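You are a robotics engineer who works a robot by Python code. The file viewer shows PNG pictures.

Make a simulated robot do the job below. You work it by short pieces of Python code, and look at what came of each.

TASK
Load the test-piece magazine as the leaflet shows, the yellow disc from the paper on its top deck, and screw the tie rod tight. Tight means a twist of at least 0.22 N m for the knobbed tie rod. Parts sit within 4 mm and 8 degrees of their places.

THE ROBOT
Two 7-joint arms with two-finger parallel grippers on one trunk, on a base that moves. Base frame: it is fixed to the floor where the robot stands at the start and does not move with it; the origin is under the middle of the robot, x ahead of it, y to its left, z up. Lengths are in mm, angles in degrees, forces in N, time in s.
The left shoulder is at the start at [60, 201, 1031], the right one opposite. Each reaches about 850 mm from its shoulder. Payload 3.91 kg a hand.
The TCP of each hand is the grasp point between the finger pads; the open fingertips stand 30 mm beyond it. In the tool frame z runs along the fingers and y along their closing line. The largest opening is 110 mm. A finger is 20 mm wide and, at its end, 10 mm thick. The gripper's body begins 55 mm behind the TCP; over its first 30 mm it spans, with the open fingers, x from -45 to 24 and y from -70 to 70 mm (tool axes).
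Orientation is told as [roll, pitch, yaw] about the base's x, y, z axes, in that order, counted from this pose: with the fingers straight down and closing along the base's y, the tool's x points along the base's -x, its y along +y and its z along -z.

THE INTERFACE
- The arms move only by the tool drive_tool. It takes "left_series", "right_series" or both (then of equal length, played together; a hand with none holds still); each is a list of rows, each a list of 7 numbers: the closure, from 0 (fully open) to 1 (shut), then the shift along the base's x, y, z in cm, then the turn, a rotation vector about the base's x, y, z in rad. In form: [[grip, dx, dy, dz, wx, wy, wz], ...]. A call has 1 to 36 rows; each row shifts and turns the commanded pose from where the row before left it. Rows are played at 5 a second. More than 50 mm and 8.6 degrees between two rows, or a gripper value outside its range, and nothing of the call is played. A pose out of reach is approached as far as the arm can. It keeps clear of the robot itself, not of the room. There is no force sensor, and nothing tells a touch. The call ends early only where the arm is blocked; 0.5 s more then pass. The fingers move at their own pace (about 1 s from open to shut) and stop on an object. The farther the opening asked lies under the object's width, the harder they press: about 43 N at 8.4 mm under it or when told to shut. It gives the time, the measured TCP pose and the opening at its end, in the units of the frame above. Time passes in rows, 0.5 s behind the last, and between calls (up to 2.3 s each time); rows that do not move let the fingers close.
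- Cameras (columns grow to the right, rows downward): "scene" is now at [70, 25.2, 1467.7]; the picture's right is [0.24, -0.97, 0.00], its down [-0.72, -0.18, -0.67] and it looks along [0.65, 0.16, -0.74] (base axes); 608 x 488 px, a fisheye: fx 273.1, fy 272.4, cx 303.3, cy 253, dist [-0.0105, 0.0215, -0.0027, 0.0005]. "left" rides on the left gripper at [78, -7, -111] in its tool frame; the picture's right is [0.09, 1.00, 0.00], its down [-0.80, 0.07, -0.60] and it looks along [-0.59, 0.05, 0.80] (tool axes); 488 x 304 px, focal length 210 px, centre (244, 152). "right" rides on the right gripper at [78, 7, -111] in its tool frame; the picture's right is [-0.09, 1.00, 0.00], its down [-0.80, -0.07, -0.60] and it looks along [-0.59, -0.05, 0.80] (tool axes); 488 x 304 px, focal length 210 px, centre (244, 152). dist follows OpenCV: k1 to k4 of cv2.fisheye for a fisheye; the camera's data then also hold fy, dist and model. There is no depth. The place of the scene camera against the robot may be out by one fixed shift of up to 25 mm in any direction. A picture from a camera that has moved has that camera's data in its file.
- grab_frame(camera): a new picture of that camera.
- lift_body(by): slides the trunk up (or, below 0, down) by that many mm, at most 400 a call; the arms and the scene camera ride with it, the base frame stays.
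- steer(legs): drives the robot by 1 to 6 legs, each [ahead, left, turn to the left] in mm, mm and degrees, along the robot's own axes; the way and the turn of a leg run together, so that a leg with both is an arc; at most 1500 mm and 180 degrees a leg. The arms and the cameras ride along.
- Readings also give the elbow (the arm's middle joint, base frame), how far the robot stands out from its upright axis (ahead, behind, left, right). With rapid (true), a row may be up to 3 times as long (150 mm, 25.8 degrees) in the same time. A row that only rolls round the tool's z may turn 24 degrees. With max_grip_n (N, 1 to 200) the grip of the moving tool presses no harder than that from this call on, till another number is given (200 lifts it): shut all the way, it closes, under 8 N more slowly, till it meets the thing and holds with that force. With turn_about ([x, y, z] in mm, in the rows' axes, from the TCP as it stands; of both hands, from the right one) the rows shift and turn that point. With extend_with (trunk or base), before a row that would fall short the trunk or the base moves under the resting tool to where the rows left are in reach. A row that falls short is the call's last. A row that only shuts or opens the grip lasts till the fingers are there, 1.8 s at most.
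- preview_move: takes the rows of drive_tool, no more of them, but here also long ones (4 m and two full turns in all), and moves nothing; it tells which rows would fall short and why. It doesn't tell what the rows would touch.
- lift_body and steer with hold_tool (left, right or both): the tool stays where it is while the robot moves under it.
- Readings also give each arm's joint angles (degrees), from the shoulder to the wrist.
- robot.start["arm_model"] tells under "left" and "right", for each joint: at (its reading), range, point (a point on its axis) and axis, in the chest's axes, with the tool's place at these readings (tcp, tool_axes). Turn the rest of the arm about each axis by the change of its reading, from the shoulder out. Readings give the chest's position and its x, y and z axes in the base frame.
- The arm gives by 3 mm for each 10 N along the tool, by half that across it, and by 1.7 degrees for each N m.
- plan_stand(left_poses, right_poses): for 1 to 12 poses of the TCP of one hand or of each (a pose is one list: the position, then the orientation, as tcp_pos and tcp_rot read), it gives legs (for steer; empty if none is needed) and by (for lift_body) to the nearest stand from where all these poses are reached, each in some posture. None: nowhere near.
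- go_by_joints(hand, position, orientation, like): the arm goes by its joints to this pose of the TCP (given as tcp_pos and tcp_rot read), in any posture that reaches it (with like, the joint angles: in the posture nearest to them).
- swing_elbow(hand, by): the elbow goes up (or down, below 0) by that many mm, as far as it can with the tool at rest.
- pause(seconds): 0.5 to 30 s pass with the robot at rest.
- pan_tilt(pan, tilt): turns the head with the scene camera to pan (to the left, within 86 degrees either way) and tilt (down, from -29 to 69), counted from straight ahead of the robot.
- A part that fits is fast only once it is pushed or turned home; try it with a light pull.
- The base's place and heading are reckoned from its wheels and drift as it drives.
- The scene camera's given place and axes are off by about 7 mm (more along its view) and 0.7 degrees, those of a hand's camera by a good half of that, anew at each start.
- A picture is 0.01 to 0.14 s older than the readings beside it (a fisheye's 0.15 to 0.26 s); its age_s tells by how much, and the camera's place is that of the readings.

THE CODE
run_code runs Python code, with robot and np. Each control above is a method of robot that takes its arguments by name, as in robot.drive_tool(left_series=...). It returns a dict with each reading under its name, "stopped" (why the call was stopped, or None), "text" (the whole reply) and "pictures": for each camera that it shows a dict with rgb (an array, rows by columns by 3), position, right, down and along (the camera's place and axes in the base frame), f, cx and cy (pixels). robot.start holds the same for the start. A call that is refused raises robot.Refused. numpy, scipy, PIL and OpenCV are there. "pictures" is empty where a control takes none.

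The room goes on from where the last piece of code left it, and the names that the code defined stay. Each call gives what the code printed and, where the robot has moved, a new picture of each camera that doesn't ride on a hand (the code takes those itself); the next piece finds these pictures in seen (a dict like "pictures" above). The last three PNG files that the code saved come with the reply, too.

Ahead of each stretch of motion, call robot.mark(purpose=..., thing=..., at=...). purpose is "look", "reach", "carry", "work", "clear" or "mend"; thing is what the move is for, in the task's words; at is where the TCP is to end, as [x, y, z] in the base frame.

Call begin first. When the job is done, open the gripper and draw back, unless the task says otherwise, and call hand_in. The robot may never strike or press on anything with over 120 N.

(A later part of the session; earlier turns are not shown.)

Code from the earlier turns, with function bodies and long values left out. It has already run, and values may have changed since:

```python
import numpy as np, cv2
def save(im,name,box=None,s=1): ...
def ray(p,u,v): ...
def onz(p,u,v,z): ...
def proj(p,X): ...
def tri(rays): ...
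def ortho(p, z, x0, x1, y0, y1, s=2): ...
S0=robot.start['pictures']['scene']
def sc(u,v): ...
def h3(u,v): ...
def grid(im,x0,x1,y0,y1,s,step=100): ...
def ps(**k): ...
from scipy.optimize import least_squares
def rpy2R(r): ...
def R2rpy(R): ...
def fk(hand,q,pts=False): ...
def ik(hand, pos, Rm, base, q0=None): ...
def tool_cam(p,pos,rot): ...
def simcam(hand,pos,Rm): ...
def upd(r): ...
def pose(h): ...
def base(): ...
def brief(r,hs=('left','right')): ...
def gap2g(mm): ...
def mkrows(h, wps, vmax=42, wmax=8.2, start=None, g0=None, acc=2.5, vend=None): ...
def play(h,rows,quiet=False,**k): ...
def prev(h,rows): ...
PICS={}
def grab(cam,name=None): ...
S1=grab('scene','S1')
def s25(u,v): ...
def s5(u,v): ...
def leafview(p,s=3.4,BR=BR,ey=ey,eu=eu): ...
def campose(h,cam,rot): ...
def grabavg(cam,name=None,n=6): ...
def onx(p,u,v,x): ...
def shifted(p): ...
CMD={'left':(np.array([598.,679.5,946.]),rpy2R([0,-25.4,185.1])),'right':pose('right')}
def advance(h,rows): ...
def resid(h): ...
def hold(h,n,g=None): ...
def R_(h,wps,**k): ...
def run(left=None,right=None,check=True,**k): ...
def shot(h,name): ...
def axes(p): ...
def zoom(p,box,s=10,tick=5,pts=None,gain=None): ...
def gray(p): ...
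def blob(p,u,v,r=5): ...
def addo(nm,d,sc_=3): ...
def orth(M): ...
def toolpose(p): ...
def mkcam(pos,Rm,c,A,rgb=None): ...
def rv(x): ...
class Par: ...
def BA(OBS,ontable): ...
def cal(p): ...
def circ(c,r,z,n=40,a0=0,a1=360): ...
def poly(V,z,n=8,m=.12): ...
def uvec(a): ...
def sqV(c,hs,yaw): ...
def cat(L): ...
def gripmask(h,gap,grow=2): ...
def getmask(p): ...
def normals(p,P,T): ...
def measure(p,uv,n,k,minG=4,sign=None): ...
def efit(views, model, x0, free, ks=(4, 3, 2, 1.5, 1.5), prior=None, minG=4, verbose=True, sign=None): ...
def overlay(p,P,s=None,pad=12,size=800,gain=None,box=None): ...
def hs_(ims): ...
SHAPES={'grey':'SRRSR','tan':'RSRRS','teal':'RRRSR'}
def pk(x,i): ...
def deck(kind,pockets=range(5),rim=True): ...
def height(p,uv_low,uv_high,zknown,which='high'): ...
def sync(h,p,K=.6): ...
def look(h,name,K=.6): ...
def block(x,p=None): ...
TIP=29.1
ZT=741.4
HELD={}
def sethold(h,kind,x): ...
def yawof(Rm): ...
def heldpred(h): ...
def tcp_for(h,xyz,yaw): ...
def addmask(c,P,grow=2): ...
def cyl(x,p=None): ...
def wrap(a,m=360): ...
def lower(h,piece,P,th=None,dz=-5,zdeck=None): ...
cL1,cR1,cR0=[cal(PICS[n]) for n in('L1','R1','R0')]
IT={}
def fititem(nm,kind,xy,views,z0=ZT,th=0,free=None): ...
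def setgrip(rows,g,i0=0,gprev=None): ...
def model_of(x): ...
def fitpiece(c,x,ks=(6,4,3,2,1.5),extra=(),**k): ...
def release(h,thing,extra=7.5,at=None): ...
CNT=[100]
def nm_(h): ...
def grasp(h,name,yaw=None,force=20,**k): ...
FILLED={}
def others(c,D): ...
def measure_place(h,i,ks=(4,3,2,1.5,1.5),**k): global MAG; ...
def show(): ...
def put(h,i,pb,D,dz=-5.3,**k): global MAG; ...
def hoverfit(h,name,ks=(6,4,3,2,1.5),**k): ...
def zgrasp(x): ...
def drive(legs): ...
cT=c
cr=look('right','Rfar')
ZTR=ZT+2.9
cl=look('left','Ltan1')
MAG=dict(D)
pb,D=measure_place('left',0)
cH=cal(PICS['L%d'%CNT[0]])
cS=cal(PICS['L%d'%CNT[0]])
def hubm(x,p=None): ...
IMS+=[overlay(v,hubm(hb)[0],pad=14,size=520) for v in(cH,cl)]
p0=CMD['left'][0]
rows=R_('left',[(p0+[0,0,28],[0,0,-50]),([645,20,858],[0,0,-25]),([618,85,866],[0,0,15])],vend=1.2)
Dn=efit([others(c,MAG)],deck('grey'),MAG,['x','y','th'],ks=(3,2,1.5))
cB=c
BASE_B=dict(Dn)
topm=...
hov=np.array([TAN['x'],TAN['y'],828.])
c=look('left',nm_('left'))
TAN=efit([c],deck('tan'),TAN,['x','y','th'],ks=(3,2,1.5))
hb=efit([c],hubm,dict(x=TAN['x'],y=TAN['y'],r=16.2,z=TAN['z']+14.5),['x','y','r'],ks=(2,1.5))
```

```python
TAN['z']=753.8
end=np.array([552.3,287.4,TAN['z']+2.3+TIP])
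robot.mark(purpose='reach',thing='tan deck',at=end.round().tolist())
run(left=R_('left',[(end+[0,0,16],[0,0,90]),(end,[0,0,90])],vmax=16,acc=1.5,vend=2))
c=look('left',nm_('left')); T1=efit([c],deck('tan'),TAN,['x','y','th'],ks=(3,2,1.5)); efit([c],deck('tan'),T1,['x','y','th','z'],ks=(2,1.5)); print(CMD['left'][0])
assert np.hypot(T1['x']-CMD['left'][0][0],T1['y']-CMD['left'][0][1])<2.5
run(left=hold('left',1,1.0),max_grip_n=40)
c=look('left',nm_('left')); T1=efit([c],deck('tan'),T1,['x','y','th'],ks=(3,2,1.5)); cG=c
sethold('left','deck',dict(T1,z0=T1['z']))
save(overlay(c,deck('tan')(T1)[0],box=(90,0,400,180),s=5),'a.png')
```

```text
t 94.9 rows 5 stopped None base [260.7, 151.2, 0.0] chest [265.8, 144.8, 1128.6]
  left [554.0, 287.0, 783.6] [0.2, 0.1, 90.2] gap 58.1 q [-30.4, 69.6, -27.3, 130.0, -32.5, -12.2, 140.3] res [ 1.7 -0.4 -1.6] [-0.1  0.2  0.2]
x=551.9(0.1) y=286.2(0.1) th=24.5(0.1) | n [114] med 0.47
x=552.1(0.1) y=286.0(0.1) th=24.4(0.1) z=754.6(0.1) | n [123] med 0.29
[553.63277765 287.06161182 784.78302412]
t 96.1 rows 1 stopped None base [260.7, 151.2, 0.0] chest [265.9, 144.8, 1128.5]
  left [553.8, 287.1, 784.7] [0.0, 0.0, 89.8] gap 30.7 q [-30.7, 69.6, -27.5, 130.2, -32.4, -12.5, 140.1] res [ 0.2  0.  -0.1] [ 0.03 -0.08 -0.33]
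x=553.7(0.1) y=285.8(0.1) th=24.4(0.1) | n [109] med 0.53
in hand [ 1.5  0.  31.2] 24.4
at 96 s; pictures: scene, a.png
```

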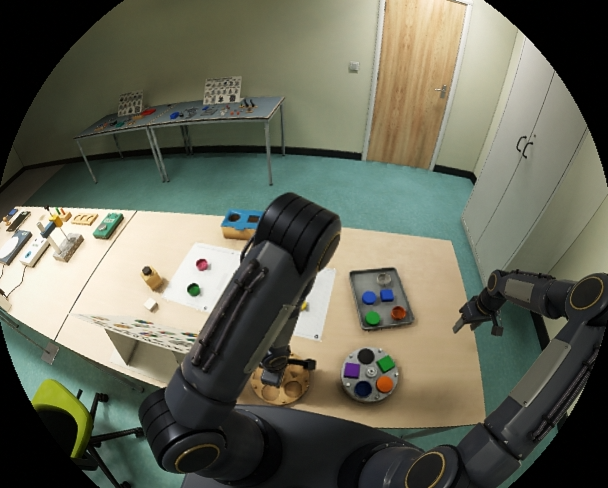

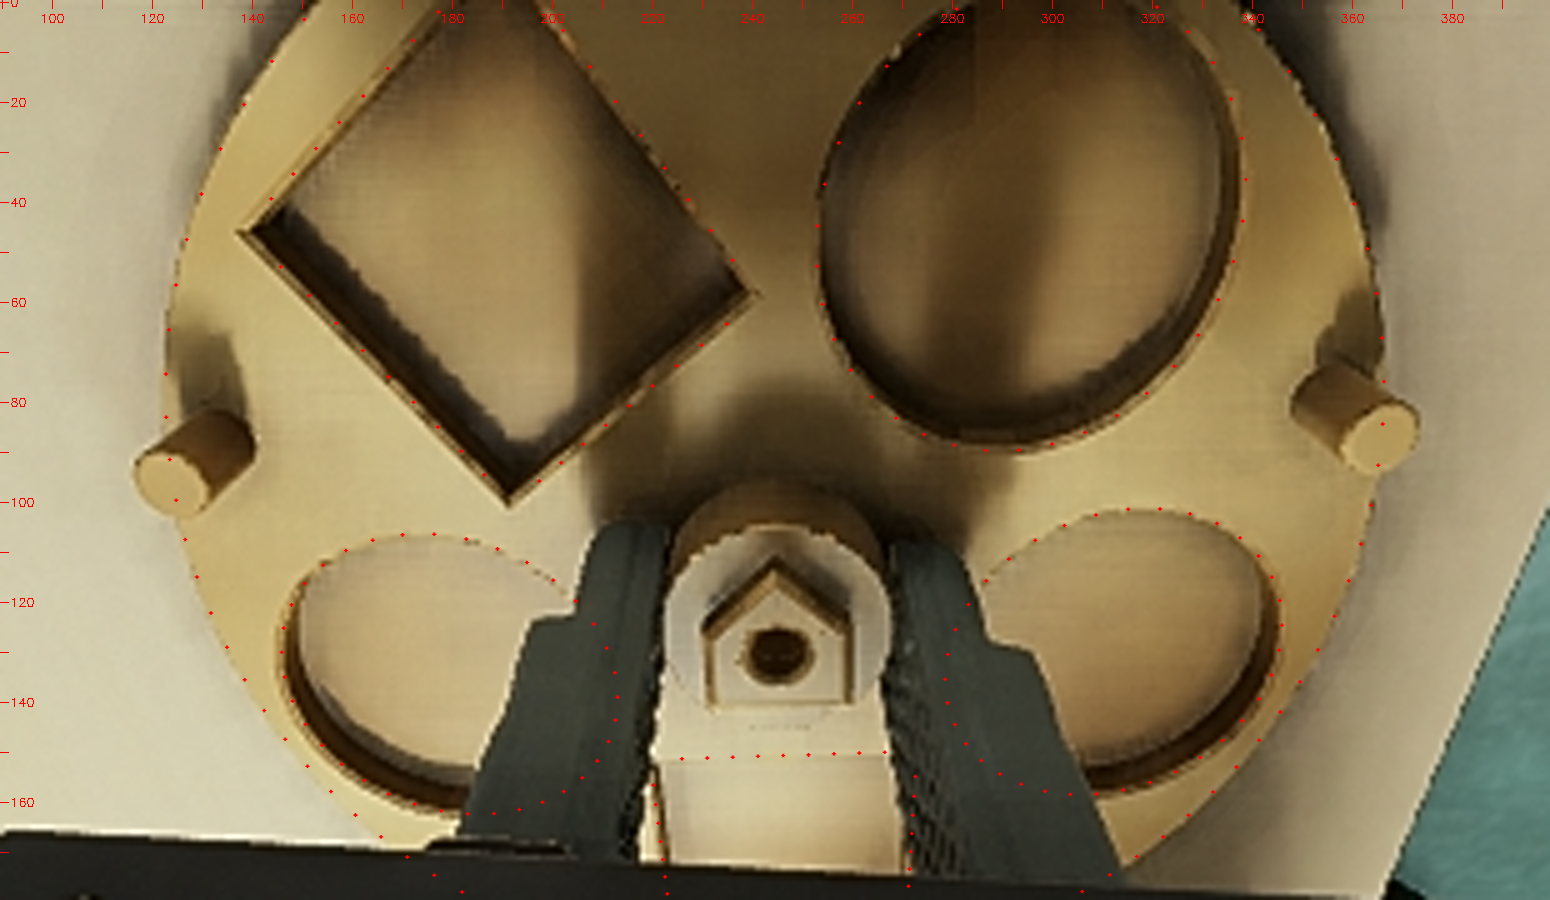

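```python
THICK=CMD['left'][0][2]-HELD['left']['off'][2]-ZT; print('thickness',THICK)
MAG=dict(MAG,x=619.,y=30.3,th=-50.2)
yaw=MAG['th']-HELD['left']['dth']; print(yaw)
ZSEAT=782.0+THICK
seat=tcp_for('left',[MAG['x'],MAG['y'],ZSEAT],yaw); A=seat+np.r_[80*uvec(yaw+90),22]; p0=CMD['left'][0]
robot.mark(purpose='carry',thing='tan deck',at=seat.round().tolist())
run(left=R_('left',[(p0+[0,0,30],[0,0,87]),(p0+[15,-55,64],[0,0,62]),(A,[0,0,yaw])],wmax=7))
c=look('left',nm_('left'))
def heldeck(c,kind):
    hp=heldpred('left'); T=efit([c],deck(kind),dict(hp,z=hp['z0']),['x','y','th'],ks=(3,2,1.5)); print('slip',round(T['x']-hp['x'],1),round(T['y']-hp['y'],1),round(wrap(T['th']-hp['th']),1)); return T
T2=heldeck(c,'tan')
def deckmask(c,T):
    P=[circ((T['x'],T['y']),87,T['z'])[0],circ((T['x'],T['y']),87,T['z']-13)[0]]; d=addmask(c,np.vstack(P),1)
    for i in range(5): q=np.array([T['x'],T['y']])+78.8*uvec(T['th']+36+72*i); d=addmask(d,np.vstack([circ(q,5,T['z'])[0],circ(q,5,T['z']+15)[0]]),1)
    return d
cm=deckmask(others(c,MAG),T2)
D=efit([cm],deck('grey'),MAG,['x','y','th'],ks=(3,2,1.5,1.5),prior=dict(th=(MAG['th'],.3)))
save(overlay(c,np.vstack([deck('tan')(T2)[0],deck('grey')(D)[0]]),box=(20,0,400,180),s=4),'a.png')
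```

```text
thickness 12.400468351015093
15.394389834282109
t 99.2 rows 14 stopped None base [260.7, 151.2, 0.0] chest [266.0, 144.5, 1129.0]
  left [599.8, 108.6, 846.6] [0.0, 0.2, 15.4] gap 30.7 q [-30.8, 62.9, 5.4, 110.1, -50.4, 28.0, 98.2] res [ 0.6  0.8 -1. ] [-0.05  0.19  0.01]
x=597.9(0.1) y=108.1(0.1) th=-49.8(0.1) | n [109] med 0.33
slip -0.0 0.4 0.4
x=619.6(0.2) y=28.9(0.1) th=-50.3(0.2) | n [24] med 0.21
at 99 s; pictures: scene, a.png
```

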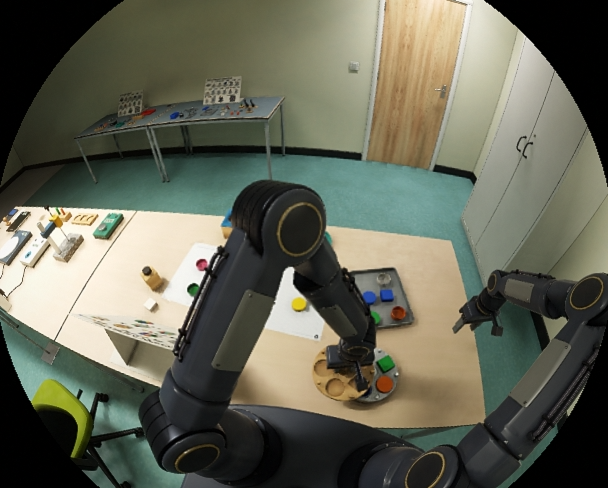

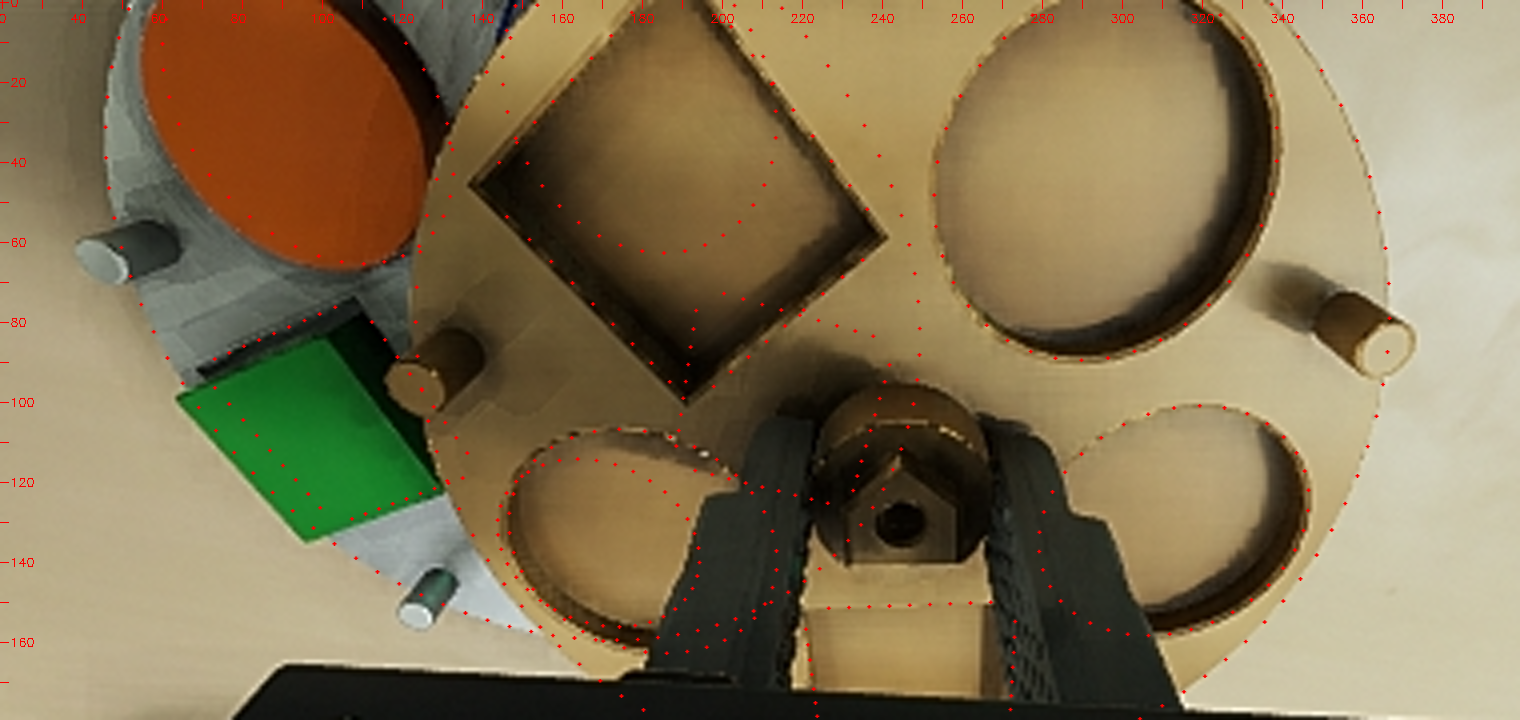

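```python
def posts(x,p=None,r=4.0): return cat([circ(np.array([x['x'],x['y']])+x['rq']*uvec(x['th']+36+72*i),r,x['z']+x['hp'],16) for i in range(5)])
PB_=efit([cB],posts,dict(BASE_B,rq=78.8,hp=14.6),['rq','hp'],ks=(2,1.5,1.5))
def marks(cref,Dref,filled):
    L=[]
    for i,x in filled.items():
        P=pk(Dref,i); y=dict(x,x=P[0],y=P[1],z0=Dref['z']-6,th=Dref['th']-72*i)
        y=efit([cref],topm,y,['x','y']+(['th'] if x['kind']=='sq' else ['r']),ks=(2,1.5,1.5),verbose=False); L.append(topm(y))
    for i in range(5):
        q=np.array([Dref['x'],Dref['y']])+Dref['rq']*uvec(Dref['th']+36+72*i); y=dict(x=q[0],y=q[1],z=Dref['z']+Dref['hp'],r=4.)
        try: y=efit([cref],lambda x,p=None:circ((x['x'],x['y']),x['r'],x['z'],16),y,['x','y'],ks=(2,1.5),verbose=False,prior=dict(x=(q[0],1),y=(q[1],1)))
        except Exception as e: pass
        L.append(circ((y['x'],y['y']),4.,y['z'],16))
    L.append(circ((Dref['x'],Dref['y']),Dref['R'],Dref['z'],90))
    P,T=cat(L); Rz=rv([0,0,-Dref['th']]); P=(P-[Dref['x'],Dref['y'],Dref['z']])@Rz.T; T=T@Rz.T
    def m(x,p=None): Rz=rv([0,0,x['th']]); return P@Rz.T+[x['x'],x['y'],x['z']],T@Rz.T
    return m
mk=marks(cB,PB_,FILLED)
cm=deckmask(c,T2)
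D1=efit([cm],mk,dict(D),['x','y','th'],ks=(2,1.5,1.5),prior=dict(th=(-49.9,.3)))
D2=efit([cm],mk,dict(D),['x','y','th','z'],ks=(2,1.5,1.5),prior=dict(th=(-49.9,.3),z=(767.4,1)))
efit([c],deck('tan'),T2,['x','y','th','z'],ks=(2,1.5)); print(T2['z'],CMD['left'][0],R2rpy(CMD['left'][1]))
save(overlay(c,mk(D2)[0],box=(20,0,200,180),s=6),'a.png')
```

```text
rq=78.8(0.2) hp=16.1(0.3) | n [42] med 0.26
x=619.0(0.1) y=29.3(0.1) th=-49.8(0.1) | n [109] med 0.21
x=619.1(0.2) y=29.2(0.2) th=-49.8(0.1) z=767.4(0.3) | n [103] med 0.22
x=598.0(0.1) y=108.0(0.1) th=-49.8(0.1) z=816.1(0.2) | n [118] med 0.43
815.5210758081215 [599.51147445 108.06862387 846.73058731] [-0.01665488  0.15072239 15.41253685]
at 99 s; pictures: a.png
```

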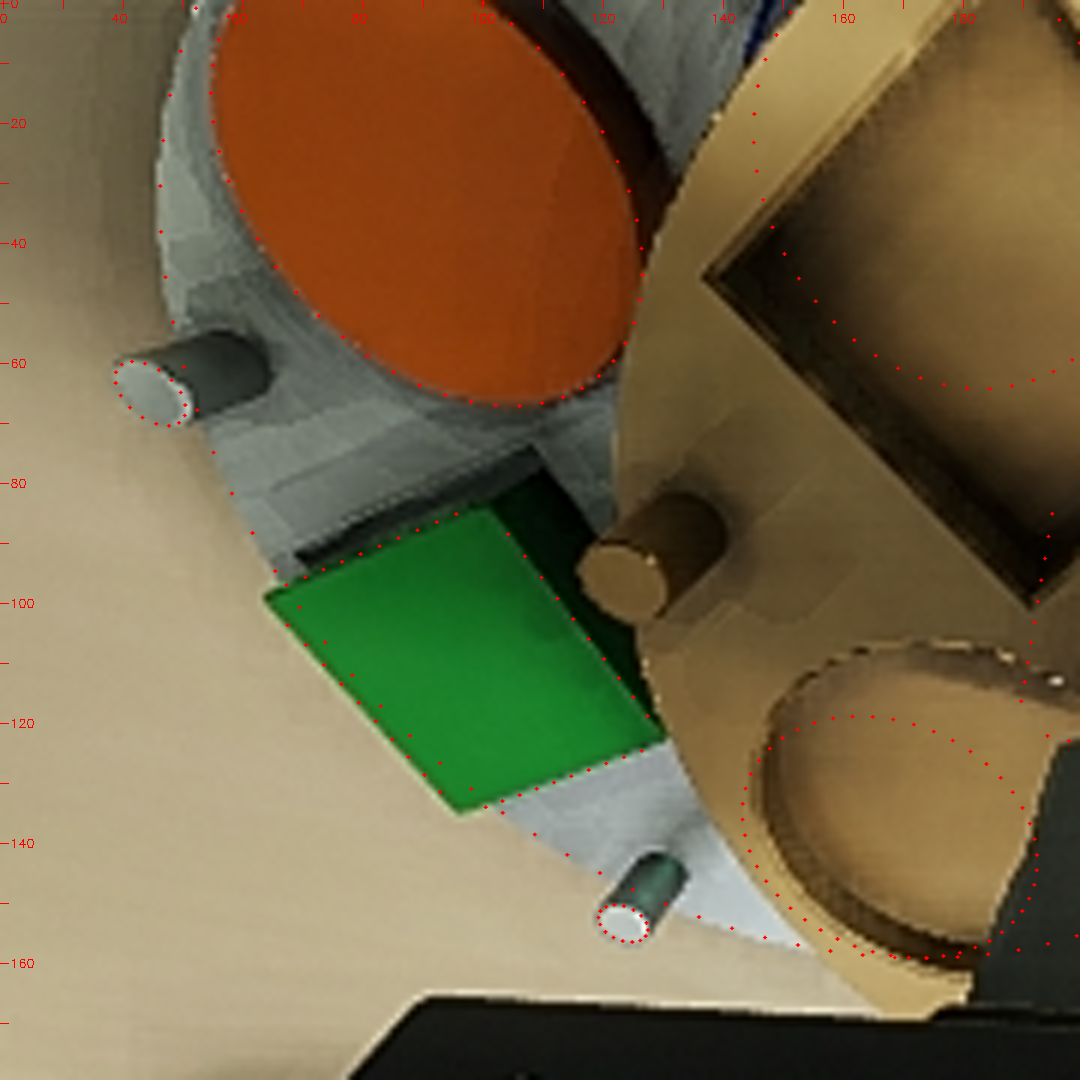

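```python
p0,Rm=CMD['left']; d=np.array([21.1,-78.7,0]); Rn=rpy2R([0,0,yawof(Rm)])
rows=R_('left',[(p0+d*.8+[0,0,-1],Rn),(p0+d+[0,0,-4],Rn)],vmax=30,acc=1.5)
rows+=R_('left',[(p0+d+[0,0,-20.7],Rn)],start=(p0+d+[0,0,-4],Rn),vmax=5,acc=1.2,vend=2)
run(left=rows); cmdz=CMD['left'][0].copy()
c=look('left',nm_('left')); print('cmd',cmdz,'meas',toolpose(PICS['L%d'%CNT[0]])[0])
T3=heldeck(c,'tan'); efit([c],deck('tan'),T3,['x','y','th','z'],ks=(2,1.5)); print(T3['z'])
Sx=grab('scene')
save(overlay(c,deck('tan')(T3)[0],box=(90,0,400,180),s=5),'a.png'); save(zoom(Sx,(320,325,420,420),8,0),'b.png')
```

```text
t 101.2 rows 9 stopped None base [260.7, 151.2, 0.0] chest [265.8, 144.7, 1128.8]
  left [619.0, 30.3, 827.8] [0.0, -0.2, 15.3] gap 30.7 q [-34.6, 72.4, 9.5, 94.1, -46.0, 35.9, 96.6] res [-1.6  0.9  1.8] [ 0.05 -0.19 -0.11]
cmd [620.61147445  29.36862387 826.03058731] meas [619.09478738  30.25011012 828.41513559]
x=618.3(0.1) y=30.0(0.1) th=-49.4(0.1) | n [112] med 0.44
slip 0.0 0.5 0.9
x=618.2(0.1) y=29.9(0.1) th=-49.5(0.1) z=797.1(0.1) | n [110] med 0.40
796.244240654504
at 101 s; pictures: scene, a.png, b.png
```

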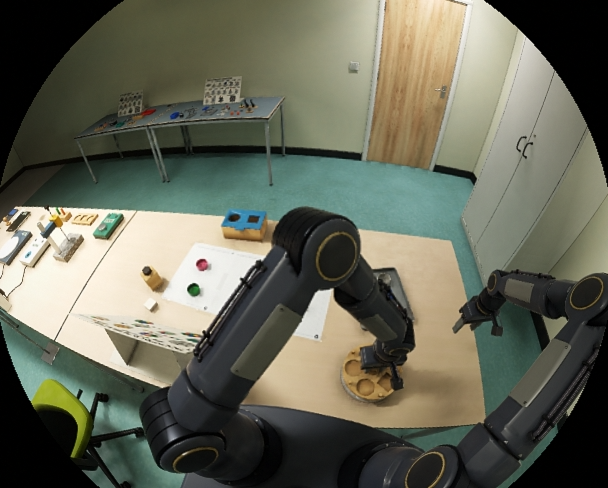

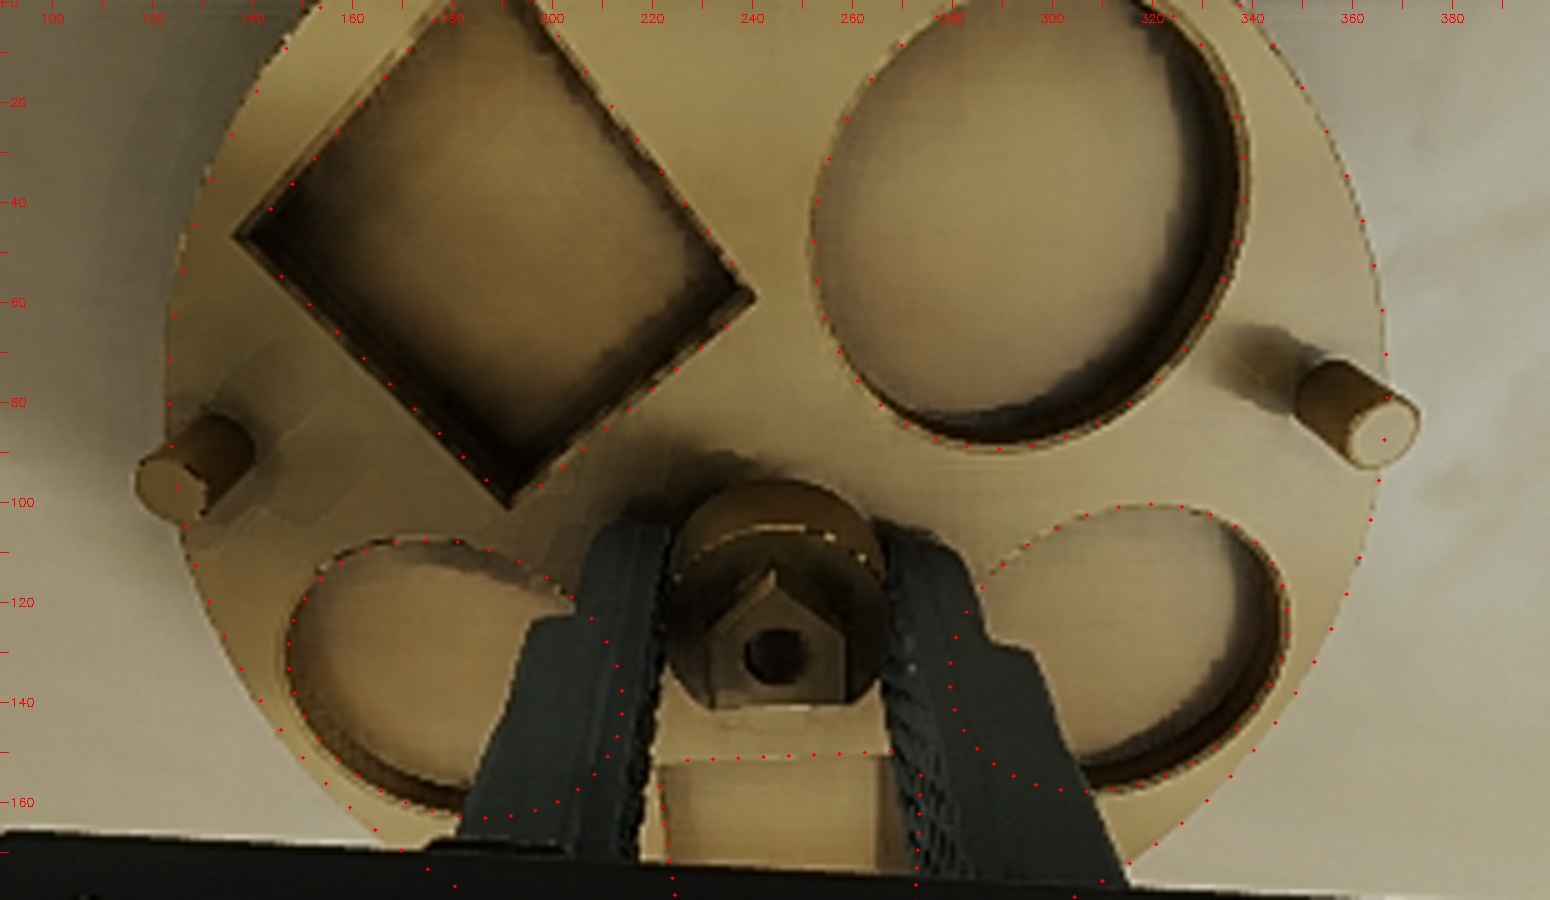

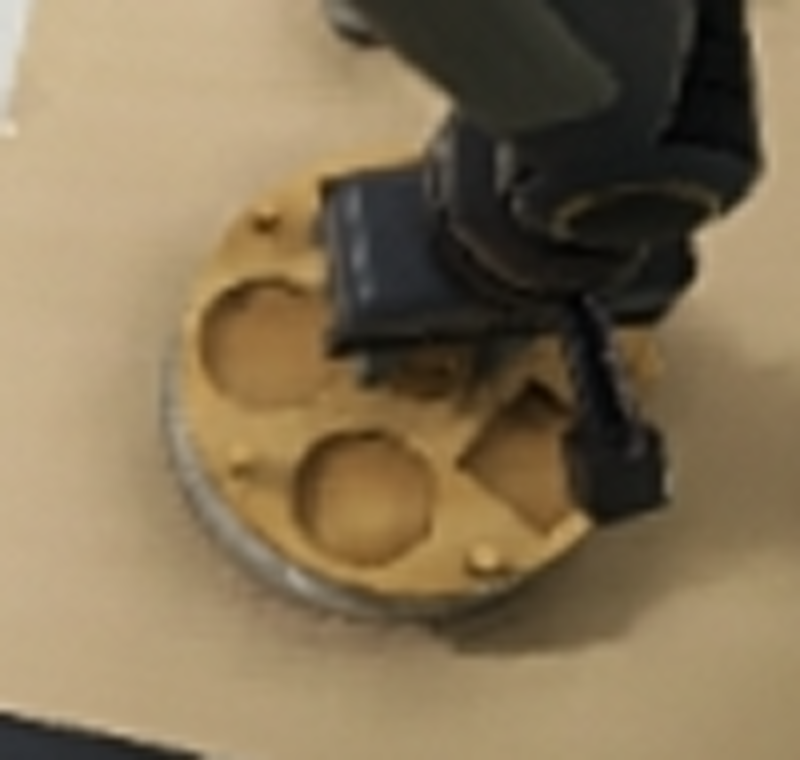

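```python
HELD['left']['name']='tan deck'
release('left','tan deck',extra=12)
c=look('left',nm_('left')); T4=efit([c],deck('tan'),T3,['x','y','th','z'],ks=(2,1.5,1.5)); print(CMD['left'][0])
p0=CMD['left'][0]
robot.mark(purpose='reach',thing='white square',at=[652,823,779])
run(left=R_('left',[(p0+[0,0,28],[0,0,15]),(p0+[10,50,48],[0,0,14]),([672,262,872],[0,0,12])],vend=1.2))
c=look('left',nm_('left')); cSide=c
T5=efit([c],deck('tan'),T4,['x','y','z'],ks=(3,2,1.5))
save(zoom(c,(0,0,170,150),8),'a.png')
```

```text
t 102.0 rows 1 stopped None base [260.7, 151.2, 0.0] chest [265.6, 144.5, 1128.7]
  left [619.5, 29.7, 828.9] [-0.1, -0.1, 15.2] gap 42.7 q [-34.6, 72.6, 9.5, 94.1, -46.0, 35.8, 96.5] res [-0.2 -0.2  1.4] [-0.12 -0.   -0.15]
x=618.1(0.1) y=31.0(0.1) th=-49.2(0.1) z=798.6(0.1) | n [117] med 0.35
[619.12195064  30.3159243  828.40437533]
t 104.2 rows 8 stopped None base [260.7, 151.2, 0.0] chest [266.0, 145.1, 1128.8]
  left [675.1, 261.4, 869.5] [0.1, 0.2, 11.9] gap 42.8 q [-4.4, 50.3, 6.8, 111.8, -52.0, 32.6, 68.8] res [ 3.1 -0.6 -2.5] [ 0.06  0.22 -0.1 ]
x=612.5(2.3) y=39.6(4.3) z=805.9(5.3) | n [11] med 0.15
at 104 s; pictures: scene, a.png
```

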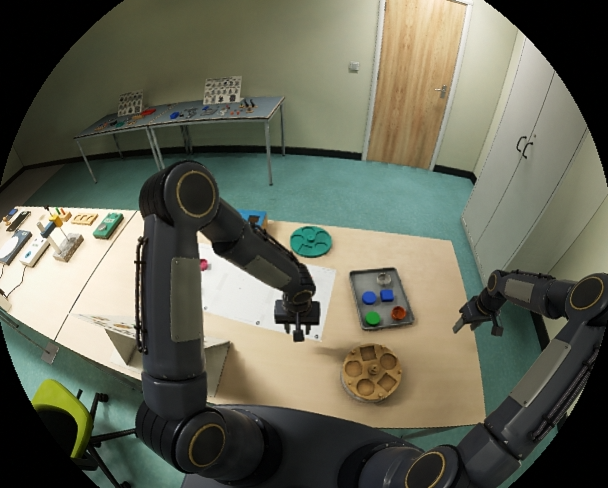

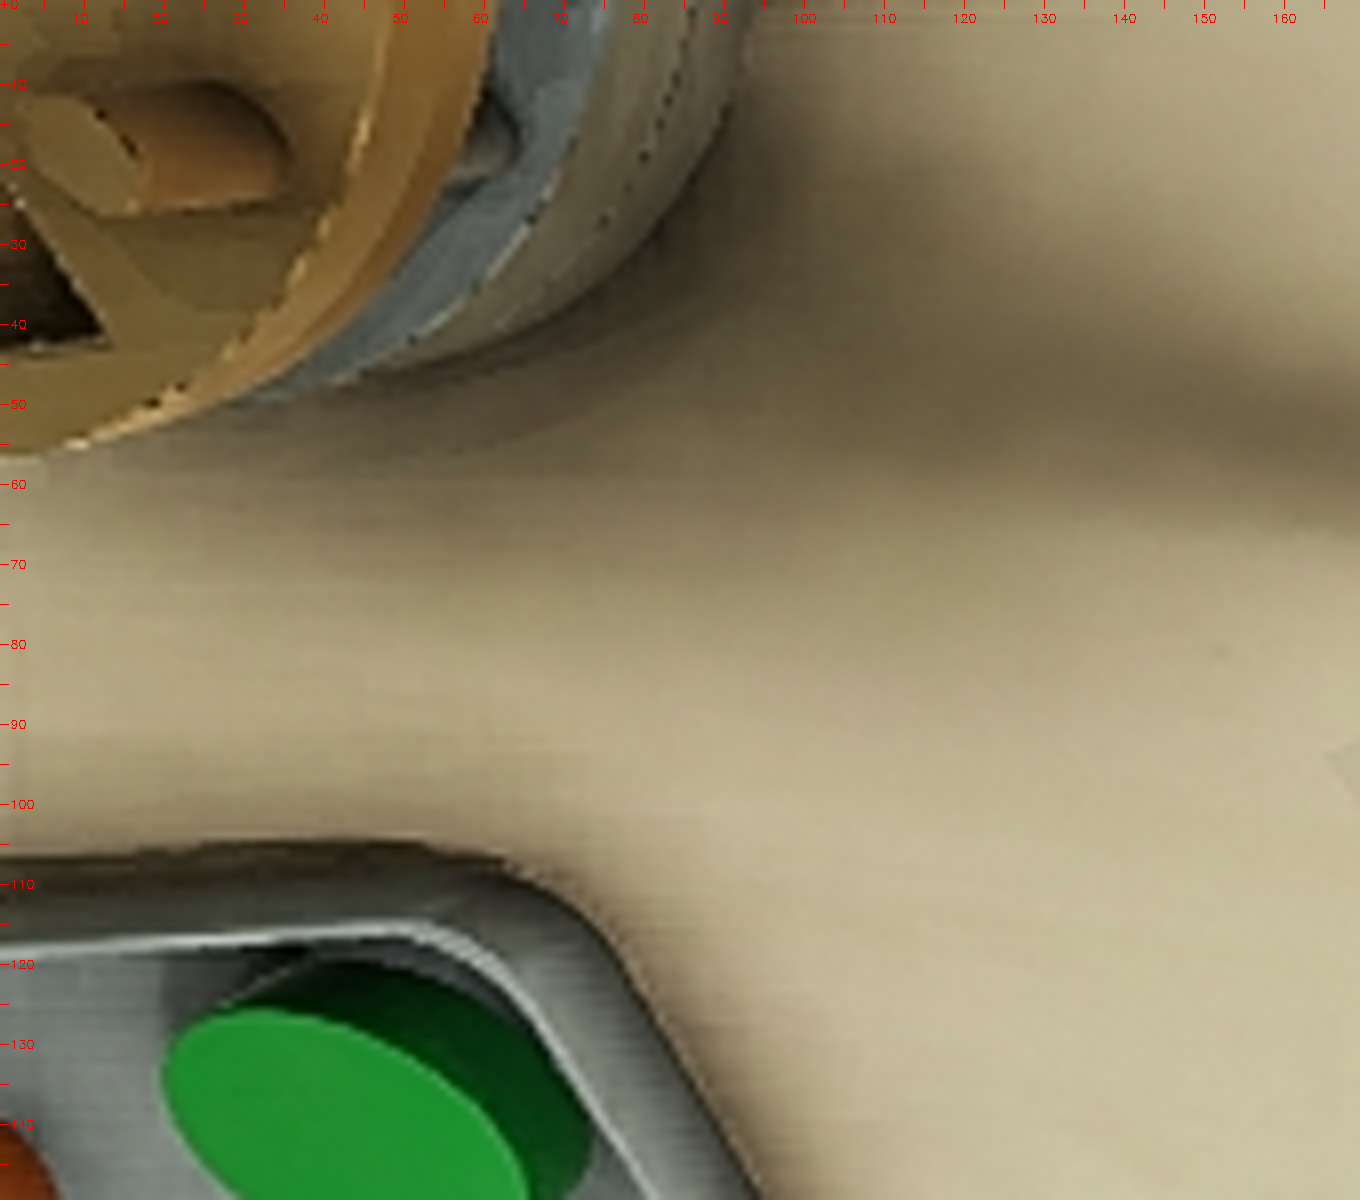

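```python
def ringz(c,uvs,ctr,R=86.1):
    out=[]
    for uv in uvs:
        o,d=ray(c,*uv); a=d[:2]@d[:2]; b=2*(o[:2]-ctr)@d[:2]; cc=(o[:2]-ctr)@(o[:2]-ctr)-R*R
        t=(-b-np.sqrt(max(b*b-4*a*cc,0)))/(2*a); out.append(round(float((o+t*d)[2]),1))
    return out
ctr=np.array([618.7,30.0])
print('table',ringz(c,[(93.5,1),(90.5,14),(83,26.5)],ctr))
print('base top',ringz(c,[(75.3,1),(72.5,14),(66,27)],ctr))
print('tan bottom',ringz(c,[(62,1),(59,14),(52,27)],ctr))
print('tan top',ringz(c,[(48,1),(45.5,15),(39.5,28)],ctr))
print('post',height(c,(28,18),(10,18.7),797.5,'low'), onz(c,28,18,797.5)[:2]-ctr)
```

```text
table [746.1, 744.5, 745.4]
base top [772.3, 771.8, 772.5]
tan bottom [788.0, 788.4, 790.6]
tan top [802.1, 802.3, 803.8]
post 811.9993278204054 [41.83946396 62.57835639]
at 104 s; pictures: none, as the robot has not moved
```

```python
KIND='tan'; BASE=dict(MAG); MAG=dict(MAG,x=618.6,y=30.3,th=-49.6,z=797.4); FILL1=dict(FILLED); FILLED={}
S4=grab('scene','S4')
save(hs_([zoom(S0,(135,190,175,230),13),zoom(S1,(140,252,180,292),13),zoom(S4,(131,257,171,297),13)]),'a.png')
save(hs_([zoom(cL1,(280,70,345,145),10),zoom(cL1,(280,70,345,145),10,gain=1.8)]),'b.png')
save(c['rgb'],'c.png',None,2)
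```

```text
at 104 s; pictures: a.png, b.png, c.png
```

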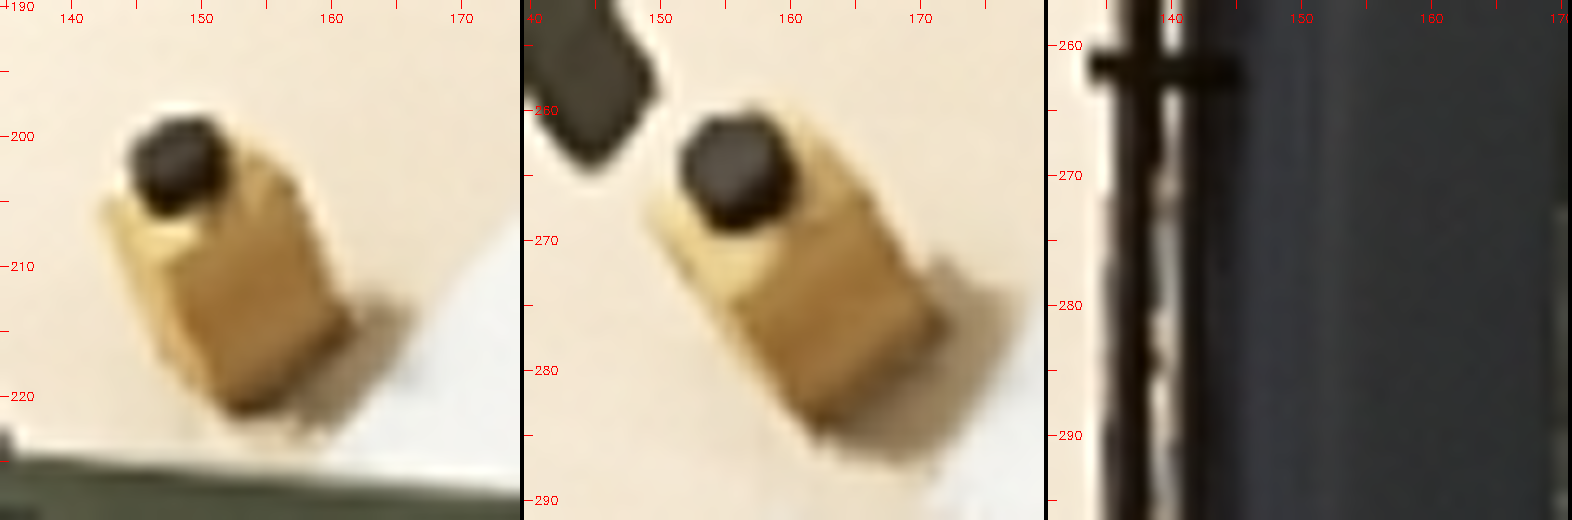

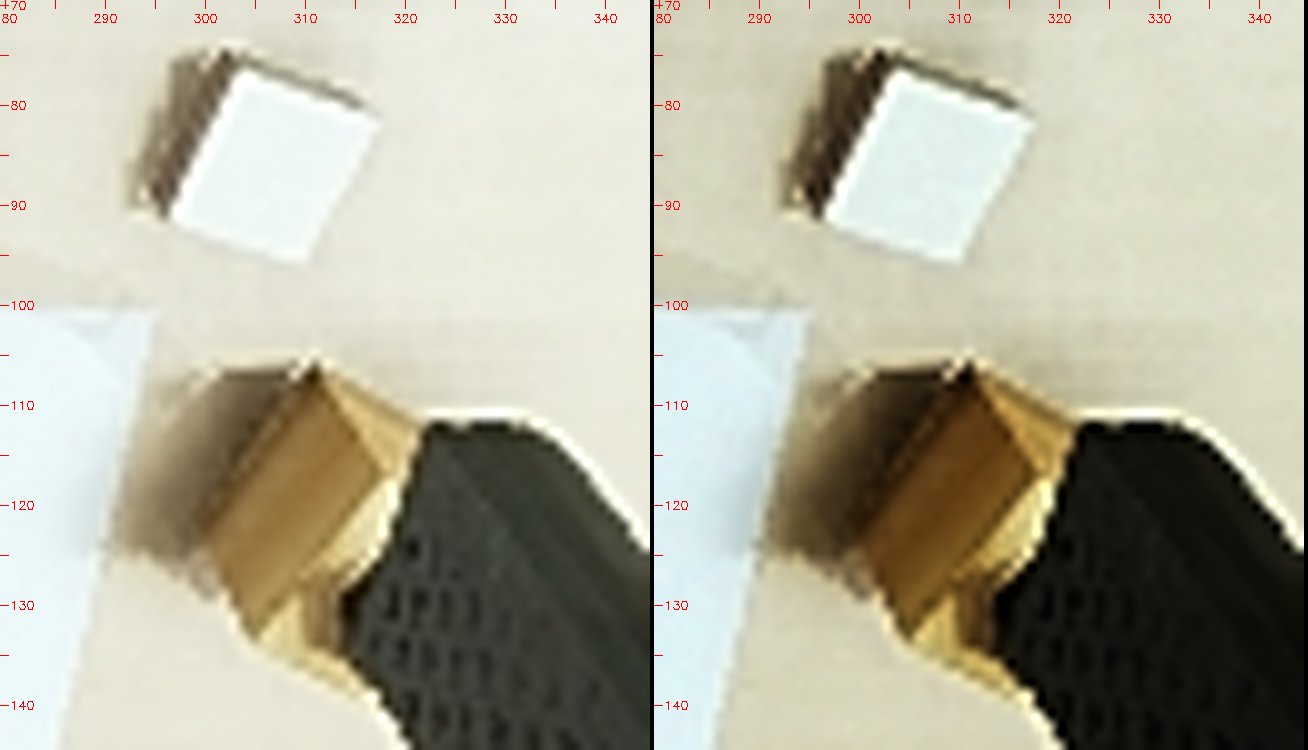

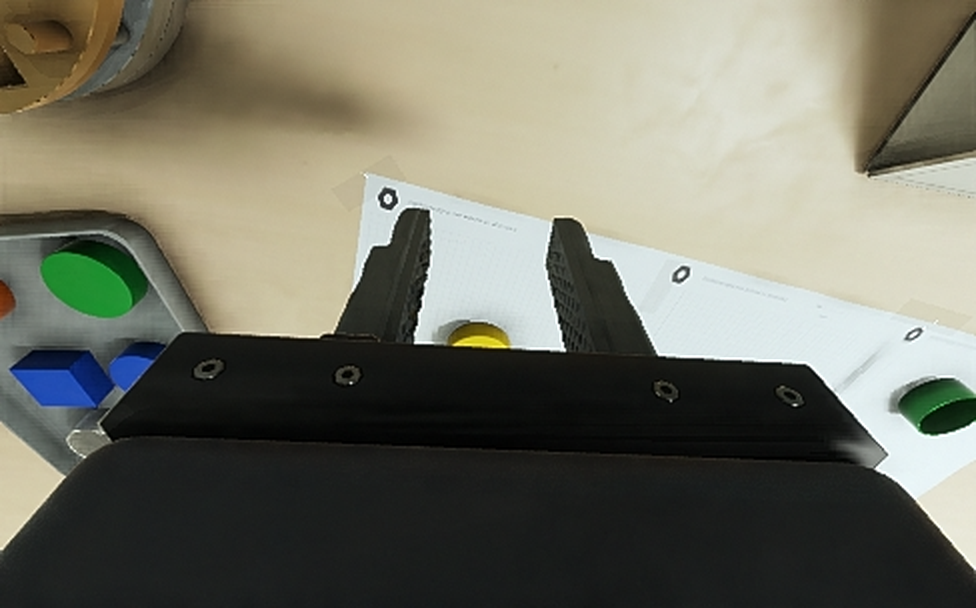

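```python
A_=onz(cL1,311,106,ZT); B_=onz(cL1,300,123.5,ZT); print('foot',A_.round(),B_.round(),np.linalg.norm(A_-B_))
print('height',height(cL1,(311,106),(318,117.3),ZT,'low'),height(cL1,(300,123.5),(305,133.5),ZT,'low'))
# scene calibration from known places
known=[('S1',s25(815,821),[715.6,211.3,ZT]),('S1',s25(669,789),[716.1,409.8,ZT]),('S1',s25(539,754),[713.7,609.8,ZT]),('S1',s25(771,742),[815,295,ZT+15]),('S1',s25(652,678),[879.3,494.6,ZT+15]),('S1',s25(400,745),[651.6,822.6,ZT+20]),('S1',s25(952,905),[619,30,790]),('S1',s25(924,623),[1094,106,ZT+15]),('S1',s25(455,772),[641.5,710.6,ZT+20]),('S1',s25(951,777),[815,44,ZT+18]),
       ('S0',sc(934,472),[715.6,211.3,ZT]),('S0',sc(728,434),[716.1,409.8,ZT]),('S0',sc(549,402),[713.7,609.8,ZT]),('S0',sc(1125,563),[619,30,790]),('S0',sc(1117,240),[1094,106,ZT+15])]
def scal(p,v):
    A=axes(p); q=dict(p); q['position']=p['position']+v[:3]; W=rv(v[3:6]).T@A; q['right'],q['down'],q['along']=W; return q
s=least_squares(lambda v:np.r_[np.concatenate([(proj(scal(PICS[n],v),X)[0]-uv)/.4 for n,uv,X in known]),v[:3]/20,v[3:]/.7],np.zeros(6),loss='soft_l1'); SV=s.x; print(SV.round(2),np.abs(s.fun[:-6]).mean()*.4)
s0,s1=scal(S0,SV),scal(S1,SV)
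print('knob',tri([ray(s0,148,201.3),ray(s1,155.3,263.5)]),'top corner',tri([ray(s0,147.5,210),ray(s1,155.3,275.3),ray(cL1,318,117.3)]))
for z in(830,840,850): print(z,onz(s1,155.3,263.5,z).round(),onz(s0,148,201.3,z).round())
```

```text
foot [711. 855. 741.] [768. 838. 741.] 59.72812306607344
height 809.9631642330448 798.9689264361471
[ 21.78  -5.1  -15.91  -0.52   0.04  -0.13] 0.39929117066938224
knob (array([750.31685575, 869.93441105, 831.38207865]), [0.5, 0.5]) top corner (array([711.30771583, 851.65898301, 814.81000124]), [3.1, 0.8, 2.4])
830 [751. 872. 830.] [752. 871. 830.]
840 [745. 862. 840.] [741. 858. 840.]
850 [739. 853. 850.] [731. 844. 850.]
at 104 s; pictures: none, as the robot has not moved
```

```python
cF2=cal(PICS['Lfar2'])
def rect(x,a,b,z,n=16,m=.12):
    e1,e2=uvec(x['th']),uvec(x['th']+90); c0=np.array([x['x'],x['y']]); return poly([c0+a*e1+b*e2,c0-a*e1+b*e2,c0-a*e1-b*e2,c0+a*e1-b*e2],z,n,m)
def traym(x,p=None): return rect(x,x['a'],x['b'],x['z'])
TR_=dict(x=908,y=20,th=19,a=118,b=88,z=764)
TR_=efit([cr,cT,cF2],traym,TR_,list(TR_),ks=(6,4,3,2,1.5))
save(hs_([overlay(v,np.vstack([traym(TR_)[0],rect(TR_,TR_['a']-12,TR_['b']-12,ZTR)[0]]),size=520) for v in(cr,cT,cF2)]),'a.png')
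for n in('orange cup','green disc','blue square','blue disc','clear cup'):
    d=np.array([IT[n]['x']-TR_['x'],IT[n]['y']-TR_['y']]); print(n,round(IT[n]['x']),round(IT[n]['y']),(d@uvec(TR_['th'])).round(1),(d@uvec(TR_['th']+90)).round(1))
save(zoom(cF2,(0,80,125,205),8),'b.png')
```

```text
x=908.9(0.2) y=26.5(0.1) th=19.9(0.2) a=116.8(0.2) b=92.3(0.2) z=763.5(0.3) | n [36, 24, 23] med 0.18
orange cup 851 -43 -78.1 -45.5
green disc 814 46 -82.1 50.9
blue square 916 4 -1.1 -23.6
blue disc 894 66 -0.1 42.3
clear cup 986 21 70.7 -31.9
at 104 s; pictures: a.png, b.png
```

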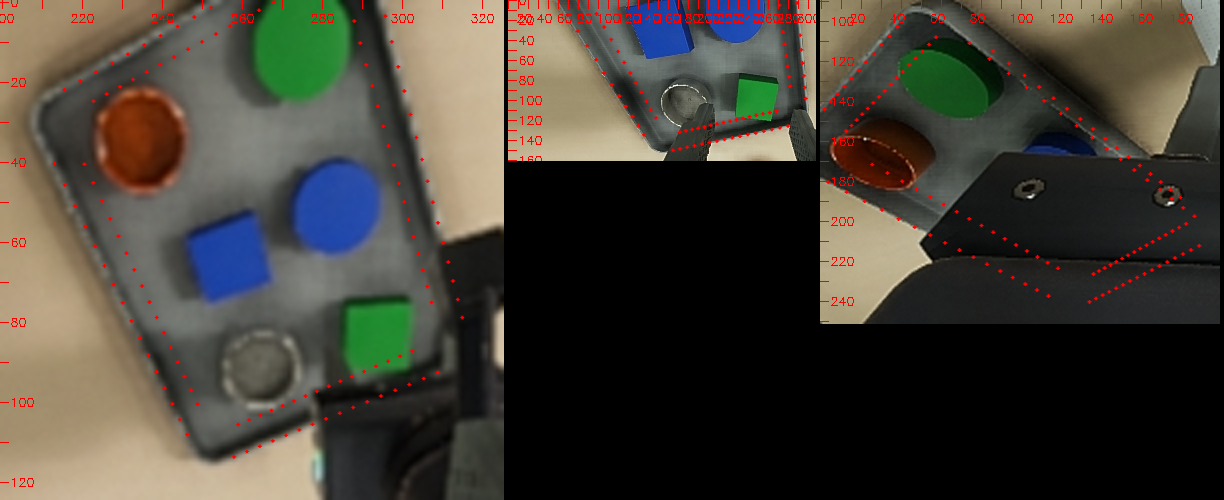

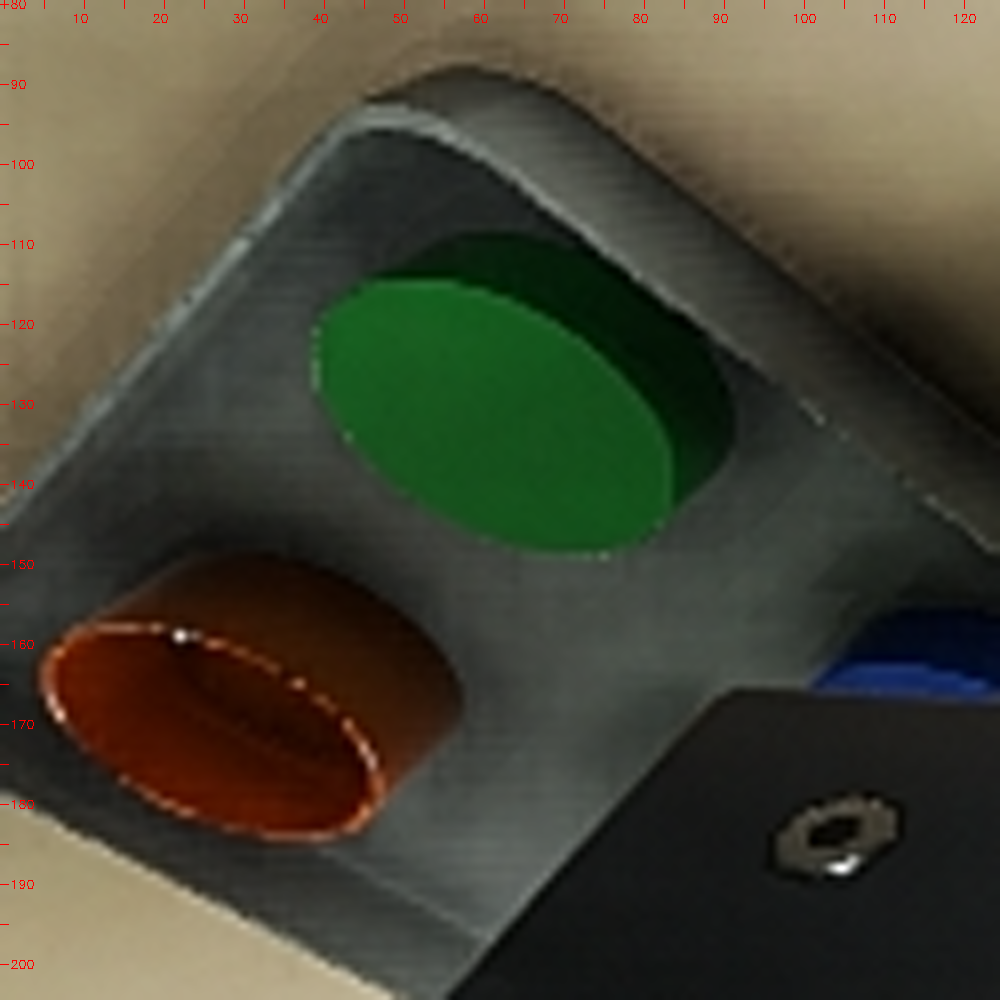

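```python
def fingerpts(c0,yaw,gap,th=11.3):
    ex_,ey_=uvec(yaw),uvec(yaw+90); P=[]
    for s in(-1,1):
        for a in np.linspace(-10,10,7):
            for b in np.linspace(gap/2+1,gap/2+th,4): P.append(np.array(c0[:2])+a*ex_+s*b*ey_)
    return np.array(P)
def dist_piece(P,x):
    d=P-[x['x'],x['y']]
    if x['kind']!='sq': return np.linalg.norm(d,axis=1)-24
    q=np.abs(np.c_[d@uvec(x['th']),d@uvec(x['th']+90)])-20; return np.linalg.norm(np.maximum(q,0),axis=1)+np.minimum(q.max(1),0)
def deckclear(i,yaw,gap,filled,offx=0,post=True):
    P=fingerpts(pk(MAG,i)+offx*uvec(yaw),yaw,gap); c0=np.array([MAG['x'],MAG['y']]); d=[np.linalg.norm(P-c0,axis=1).min()-16]
    if post: d+=[np.linalg.norm(P-c0-78.8*uvec(MAG['th']+36+72*j),axis=1).min()-4 for j in range(5)]
    for j in filled:
        q=pk(MAG,j); d.append(dist_piece(P,dict(kind='sq' if SHAPES[KIND][j]=='S' else 'r',x=q[0],y=q[1],th=MAG['th']-72*j)).min()-1)
    return round(min(d),1)
def trayclear(name,yaw,gap,offx=0,rest=()):
    x=IT[name]; P=fingerpts(np.array([x['x'],x['y']])+offx*uvec(yaw),yaw,gap); d=P-[TR_['x'],TR_['y']]
    w=[(TR_['a']-6-np.abs(d@uvec(TR_['th']))).min(),(TR_['b']-6-np.abs(d@uvec(TR_['th']+90))).min()]+[dist_piece(P,IT[n]).min() for n in rest]
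    return np.round(w,1)
for i,f in((0,[]),(1,[0]),(2,[1]),(4,[0]),(3,[2,4])):
    t=wrap(MAG['th']-72*i,180); print(i,'tangential',round(t),[(a,deckclear(i,t+a,55.5 if SHAPES[KIND][i]=='R' else 47.5,f)) for a in(-60,-45,-30,-15,0,15,30,45,60,90)])
for y in(40,45,50,55,60): print('orange cup',y,[trayclear('orange cup',y,56,o,['green disc','blue square']).tolist() for o in(0,4)])
for y in(-35,-30,-25,-20,-15,-10): print('green disc',y,[trayclear('green disc',y,55,o,['blue disc']).tolist() for o in(0,5)])
for y in(15,105): print('blue square',y,trayclear('blue square',y,52,0,['blue disc','clear cup']))
for y in range(-90,91,20): print('clear',y,trayclear('clear cup',y,60,0,['blue disc']),'blue disc',trayclear('blue disc',y,60))
```

```text
0 tangential -50 [(-60, np.float64(3.6)), (-45, np.float64(12.6)), (-30, np.float64(3.8)), (-15, np.float64(3.9)), (0, np.float64(3.4)), (15, np.float64(3.9)), (30, np.float64(3.8)), (45, np.float64(12.6)), (60, np.float64(3.6)), (90, np.float64(0.1))]
1 tangential 58 [(-60, np.float64(5.6)), (-45, np.float64(13.1)), (-30, np.float64(7.0)), (-15, np.float64(7.9)), (0, np.float64(7.3)), (15, np.float64(3.7)), (30, np.float64(4.4)), (45, np.float64(3.9)), (60, np.float64(4.1)), (90, np.float64(4.1))]
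2 tangential -14 [(-60, np.float64(3.6)), (-45, np.float64(12.6)), (-30, np.float64(3.8)), (-15, np.float64(3.9)), (0, np.float64(3.4)), (15, np.float64(1.7)), (30, np.float64(-2.1)), (45, np.float64(-1.9)), (60, np.float64(-0.8)), (90, np.float64(0.1))]
4 tangential 22 [(-60, np.float64(4.1)), (-45, np.float64(3.9)), (-30, np.float64(4.4)), (-15, np.float64(3.7)), (0, np.float64(7.3)), (15, np.float64(7.9)), (30, np.float64(7.0)), (45, np.float64(13.1)), (60, np.float64(5.6)), (90, np.float64(4.0))]
3 tangential -86 [(-60, np.float64(-0.8)), (-45, np.float64(-1.9)), (-30, np.float64(-2.1)), (-15, np.float64(1.7)), (0, np.float64(3.4)), (15, np.float64(0.2)), (30, np.float64(0.4)), (45, np.float64(-0.1)), (60, np.float64(0.9)), (90, np.float64(0.1))]
orange cup 40 [[9.8, 0.5, 32.0, 45.2], [13.5, 1.8, 30.8, 41.4]]
orange cup 45 [[7.0, 1.0, 32.7, 42.6], [10.6, 2.7, 30.9, 38.7]]
orange cup 50 [[4.3, 1.8, 33.8, 39.9], [7.8, 3.8, 31.5, 36.0]]
orange cup 55 [[1.9, 2.9, 35.4, 37.4], [5.2, 5.2, 32.6, 33.4]]
orange cup 60 [[-0.3, 4.3, 37.4, 34.7], [2.8, 6.9, 34.3, 30.7]]
green disc -35 [[-8.8, 4.8, 25.9], [-5.9, 8.9, 21.5]]
green disc -30 [[-7.4, 2.7, 28.6], [-4.2, 6.5, 24.0]]
green disc -25 [[-5.8, 0.8, 31.6], [-2.2, 4.3, 26.8]]
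green disc -20 [[-3.9, -0.9, 34.8], [-0.0, 2.4, 29.9]]
green disc -15 [[-1.7, -2.2, 38.1], [2.4, 0.6, 33.1]]
green disc -10 [[0.7, -3.3, 41.3], [5.0, -0.8, 36.3]]
blue square 15 [96.5 24.6  4.5 43. ]
blue square 105 [71.7 49.5 36.1 10.9]
clear -90 [-2.2 30.9 37.9] blue disc [68.4 20.5]
clear -70 [-1.3 44.2 46.8] blue disc [69.3 33.8]
clear -50 [-2.2 30.7 60.1] blue disc [68.4 20.3]
clear -30 [ 2.  20.1 71.7] blue disc [72.6  9.7]
clear -10 [10.8 13.5 64.4] blue disc [81.4  3.1]
clear 10 [23.1 11.9 51.2] blue disc [93.7  1.5]
clear 30 [23.  11.9 40.3] blue disc [93.5  1.5]
clear 50 [10.7 13.6 36.1] blue disc [81.2  3.2]
clear 70 [ 2.  20.2 36.7] blue disc [72.5  9.8]
clear 90 [-2.2 30.9 37.9] blue disc [68.4 20.5]
at 104 s; pictures: none, as the robot has not moved
```

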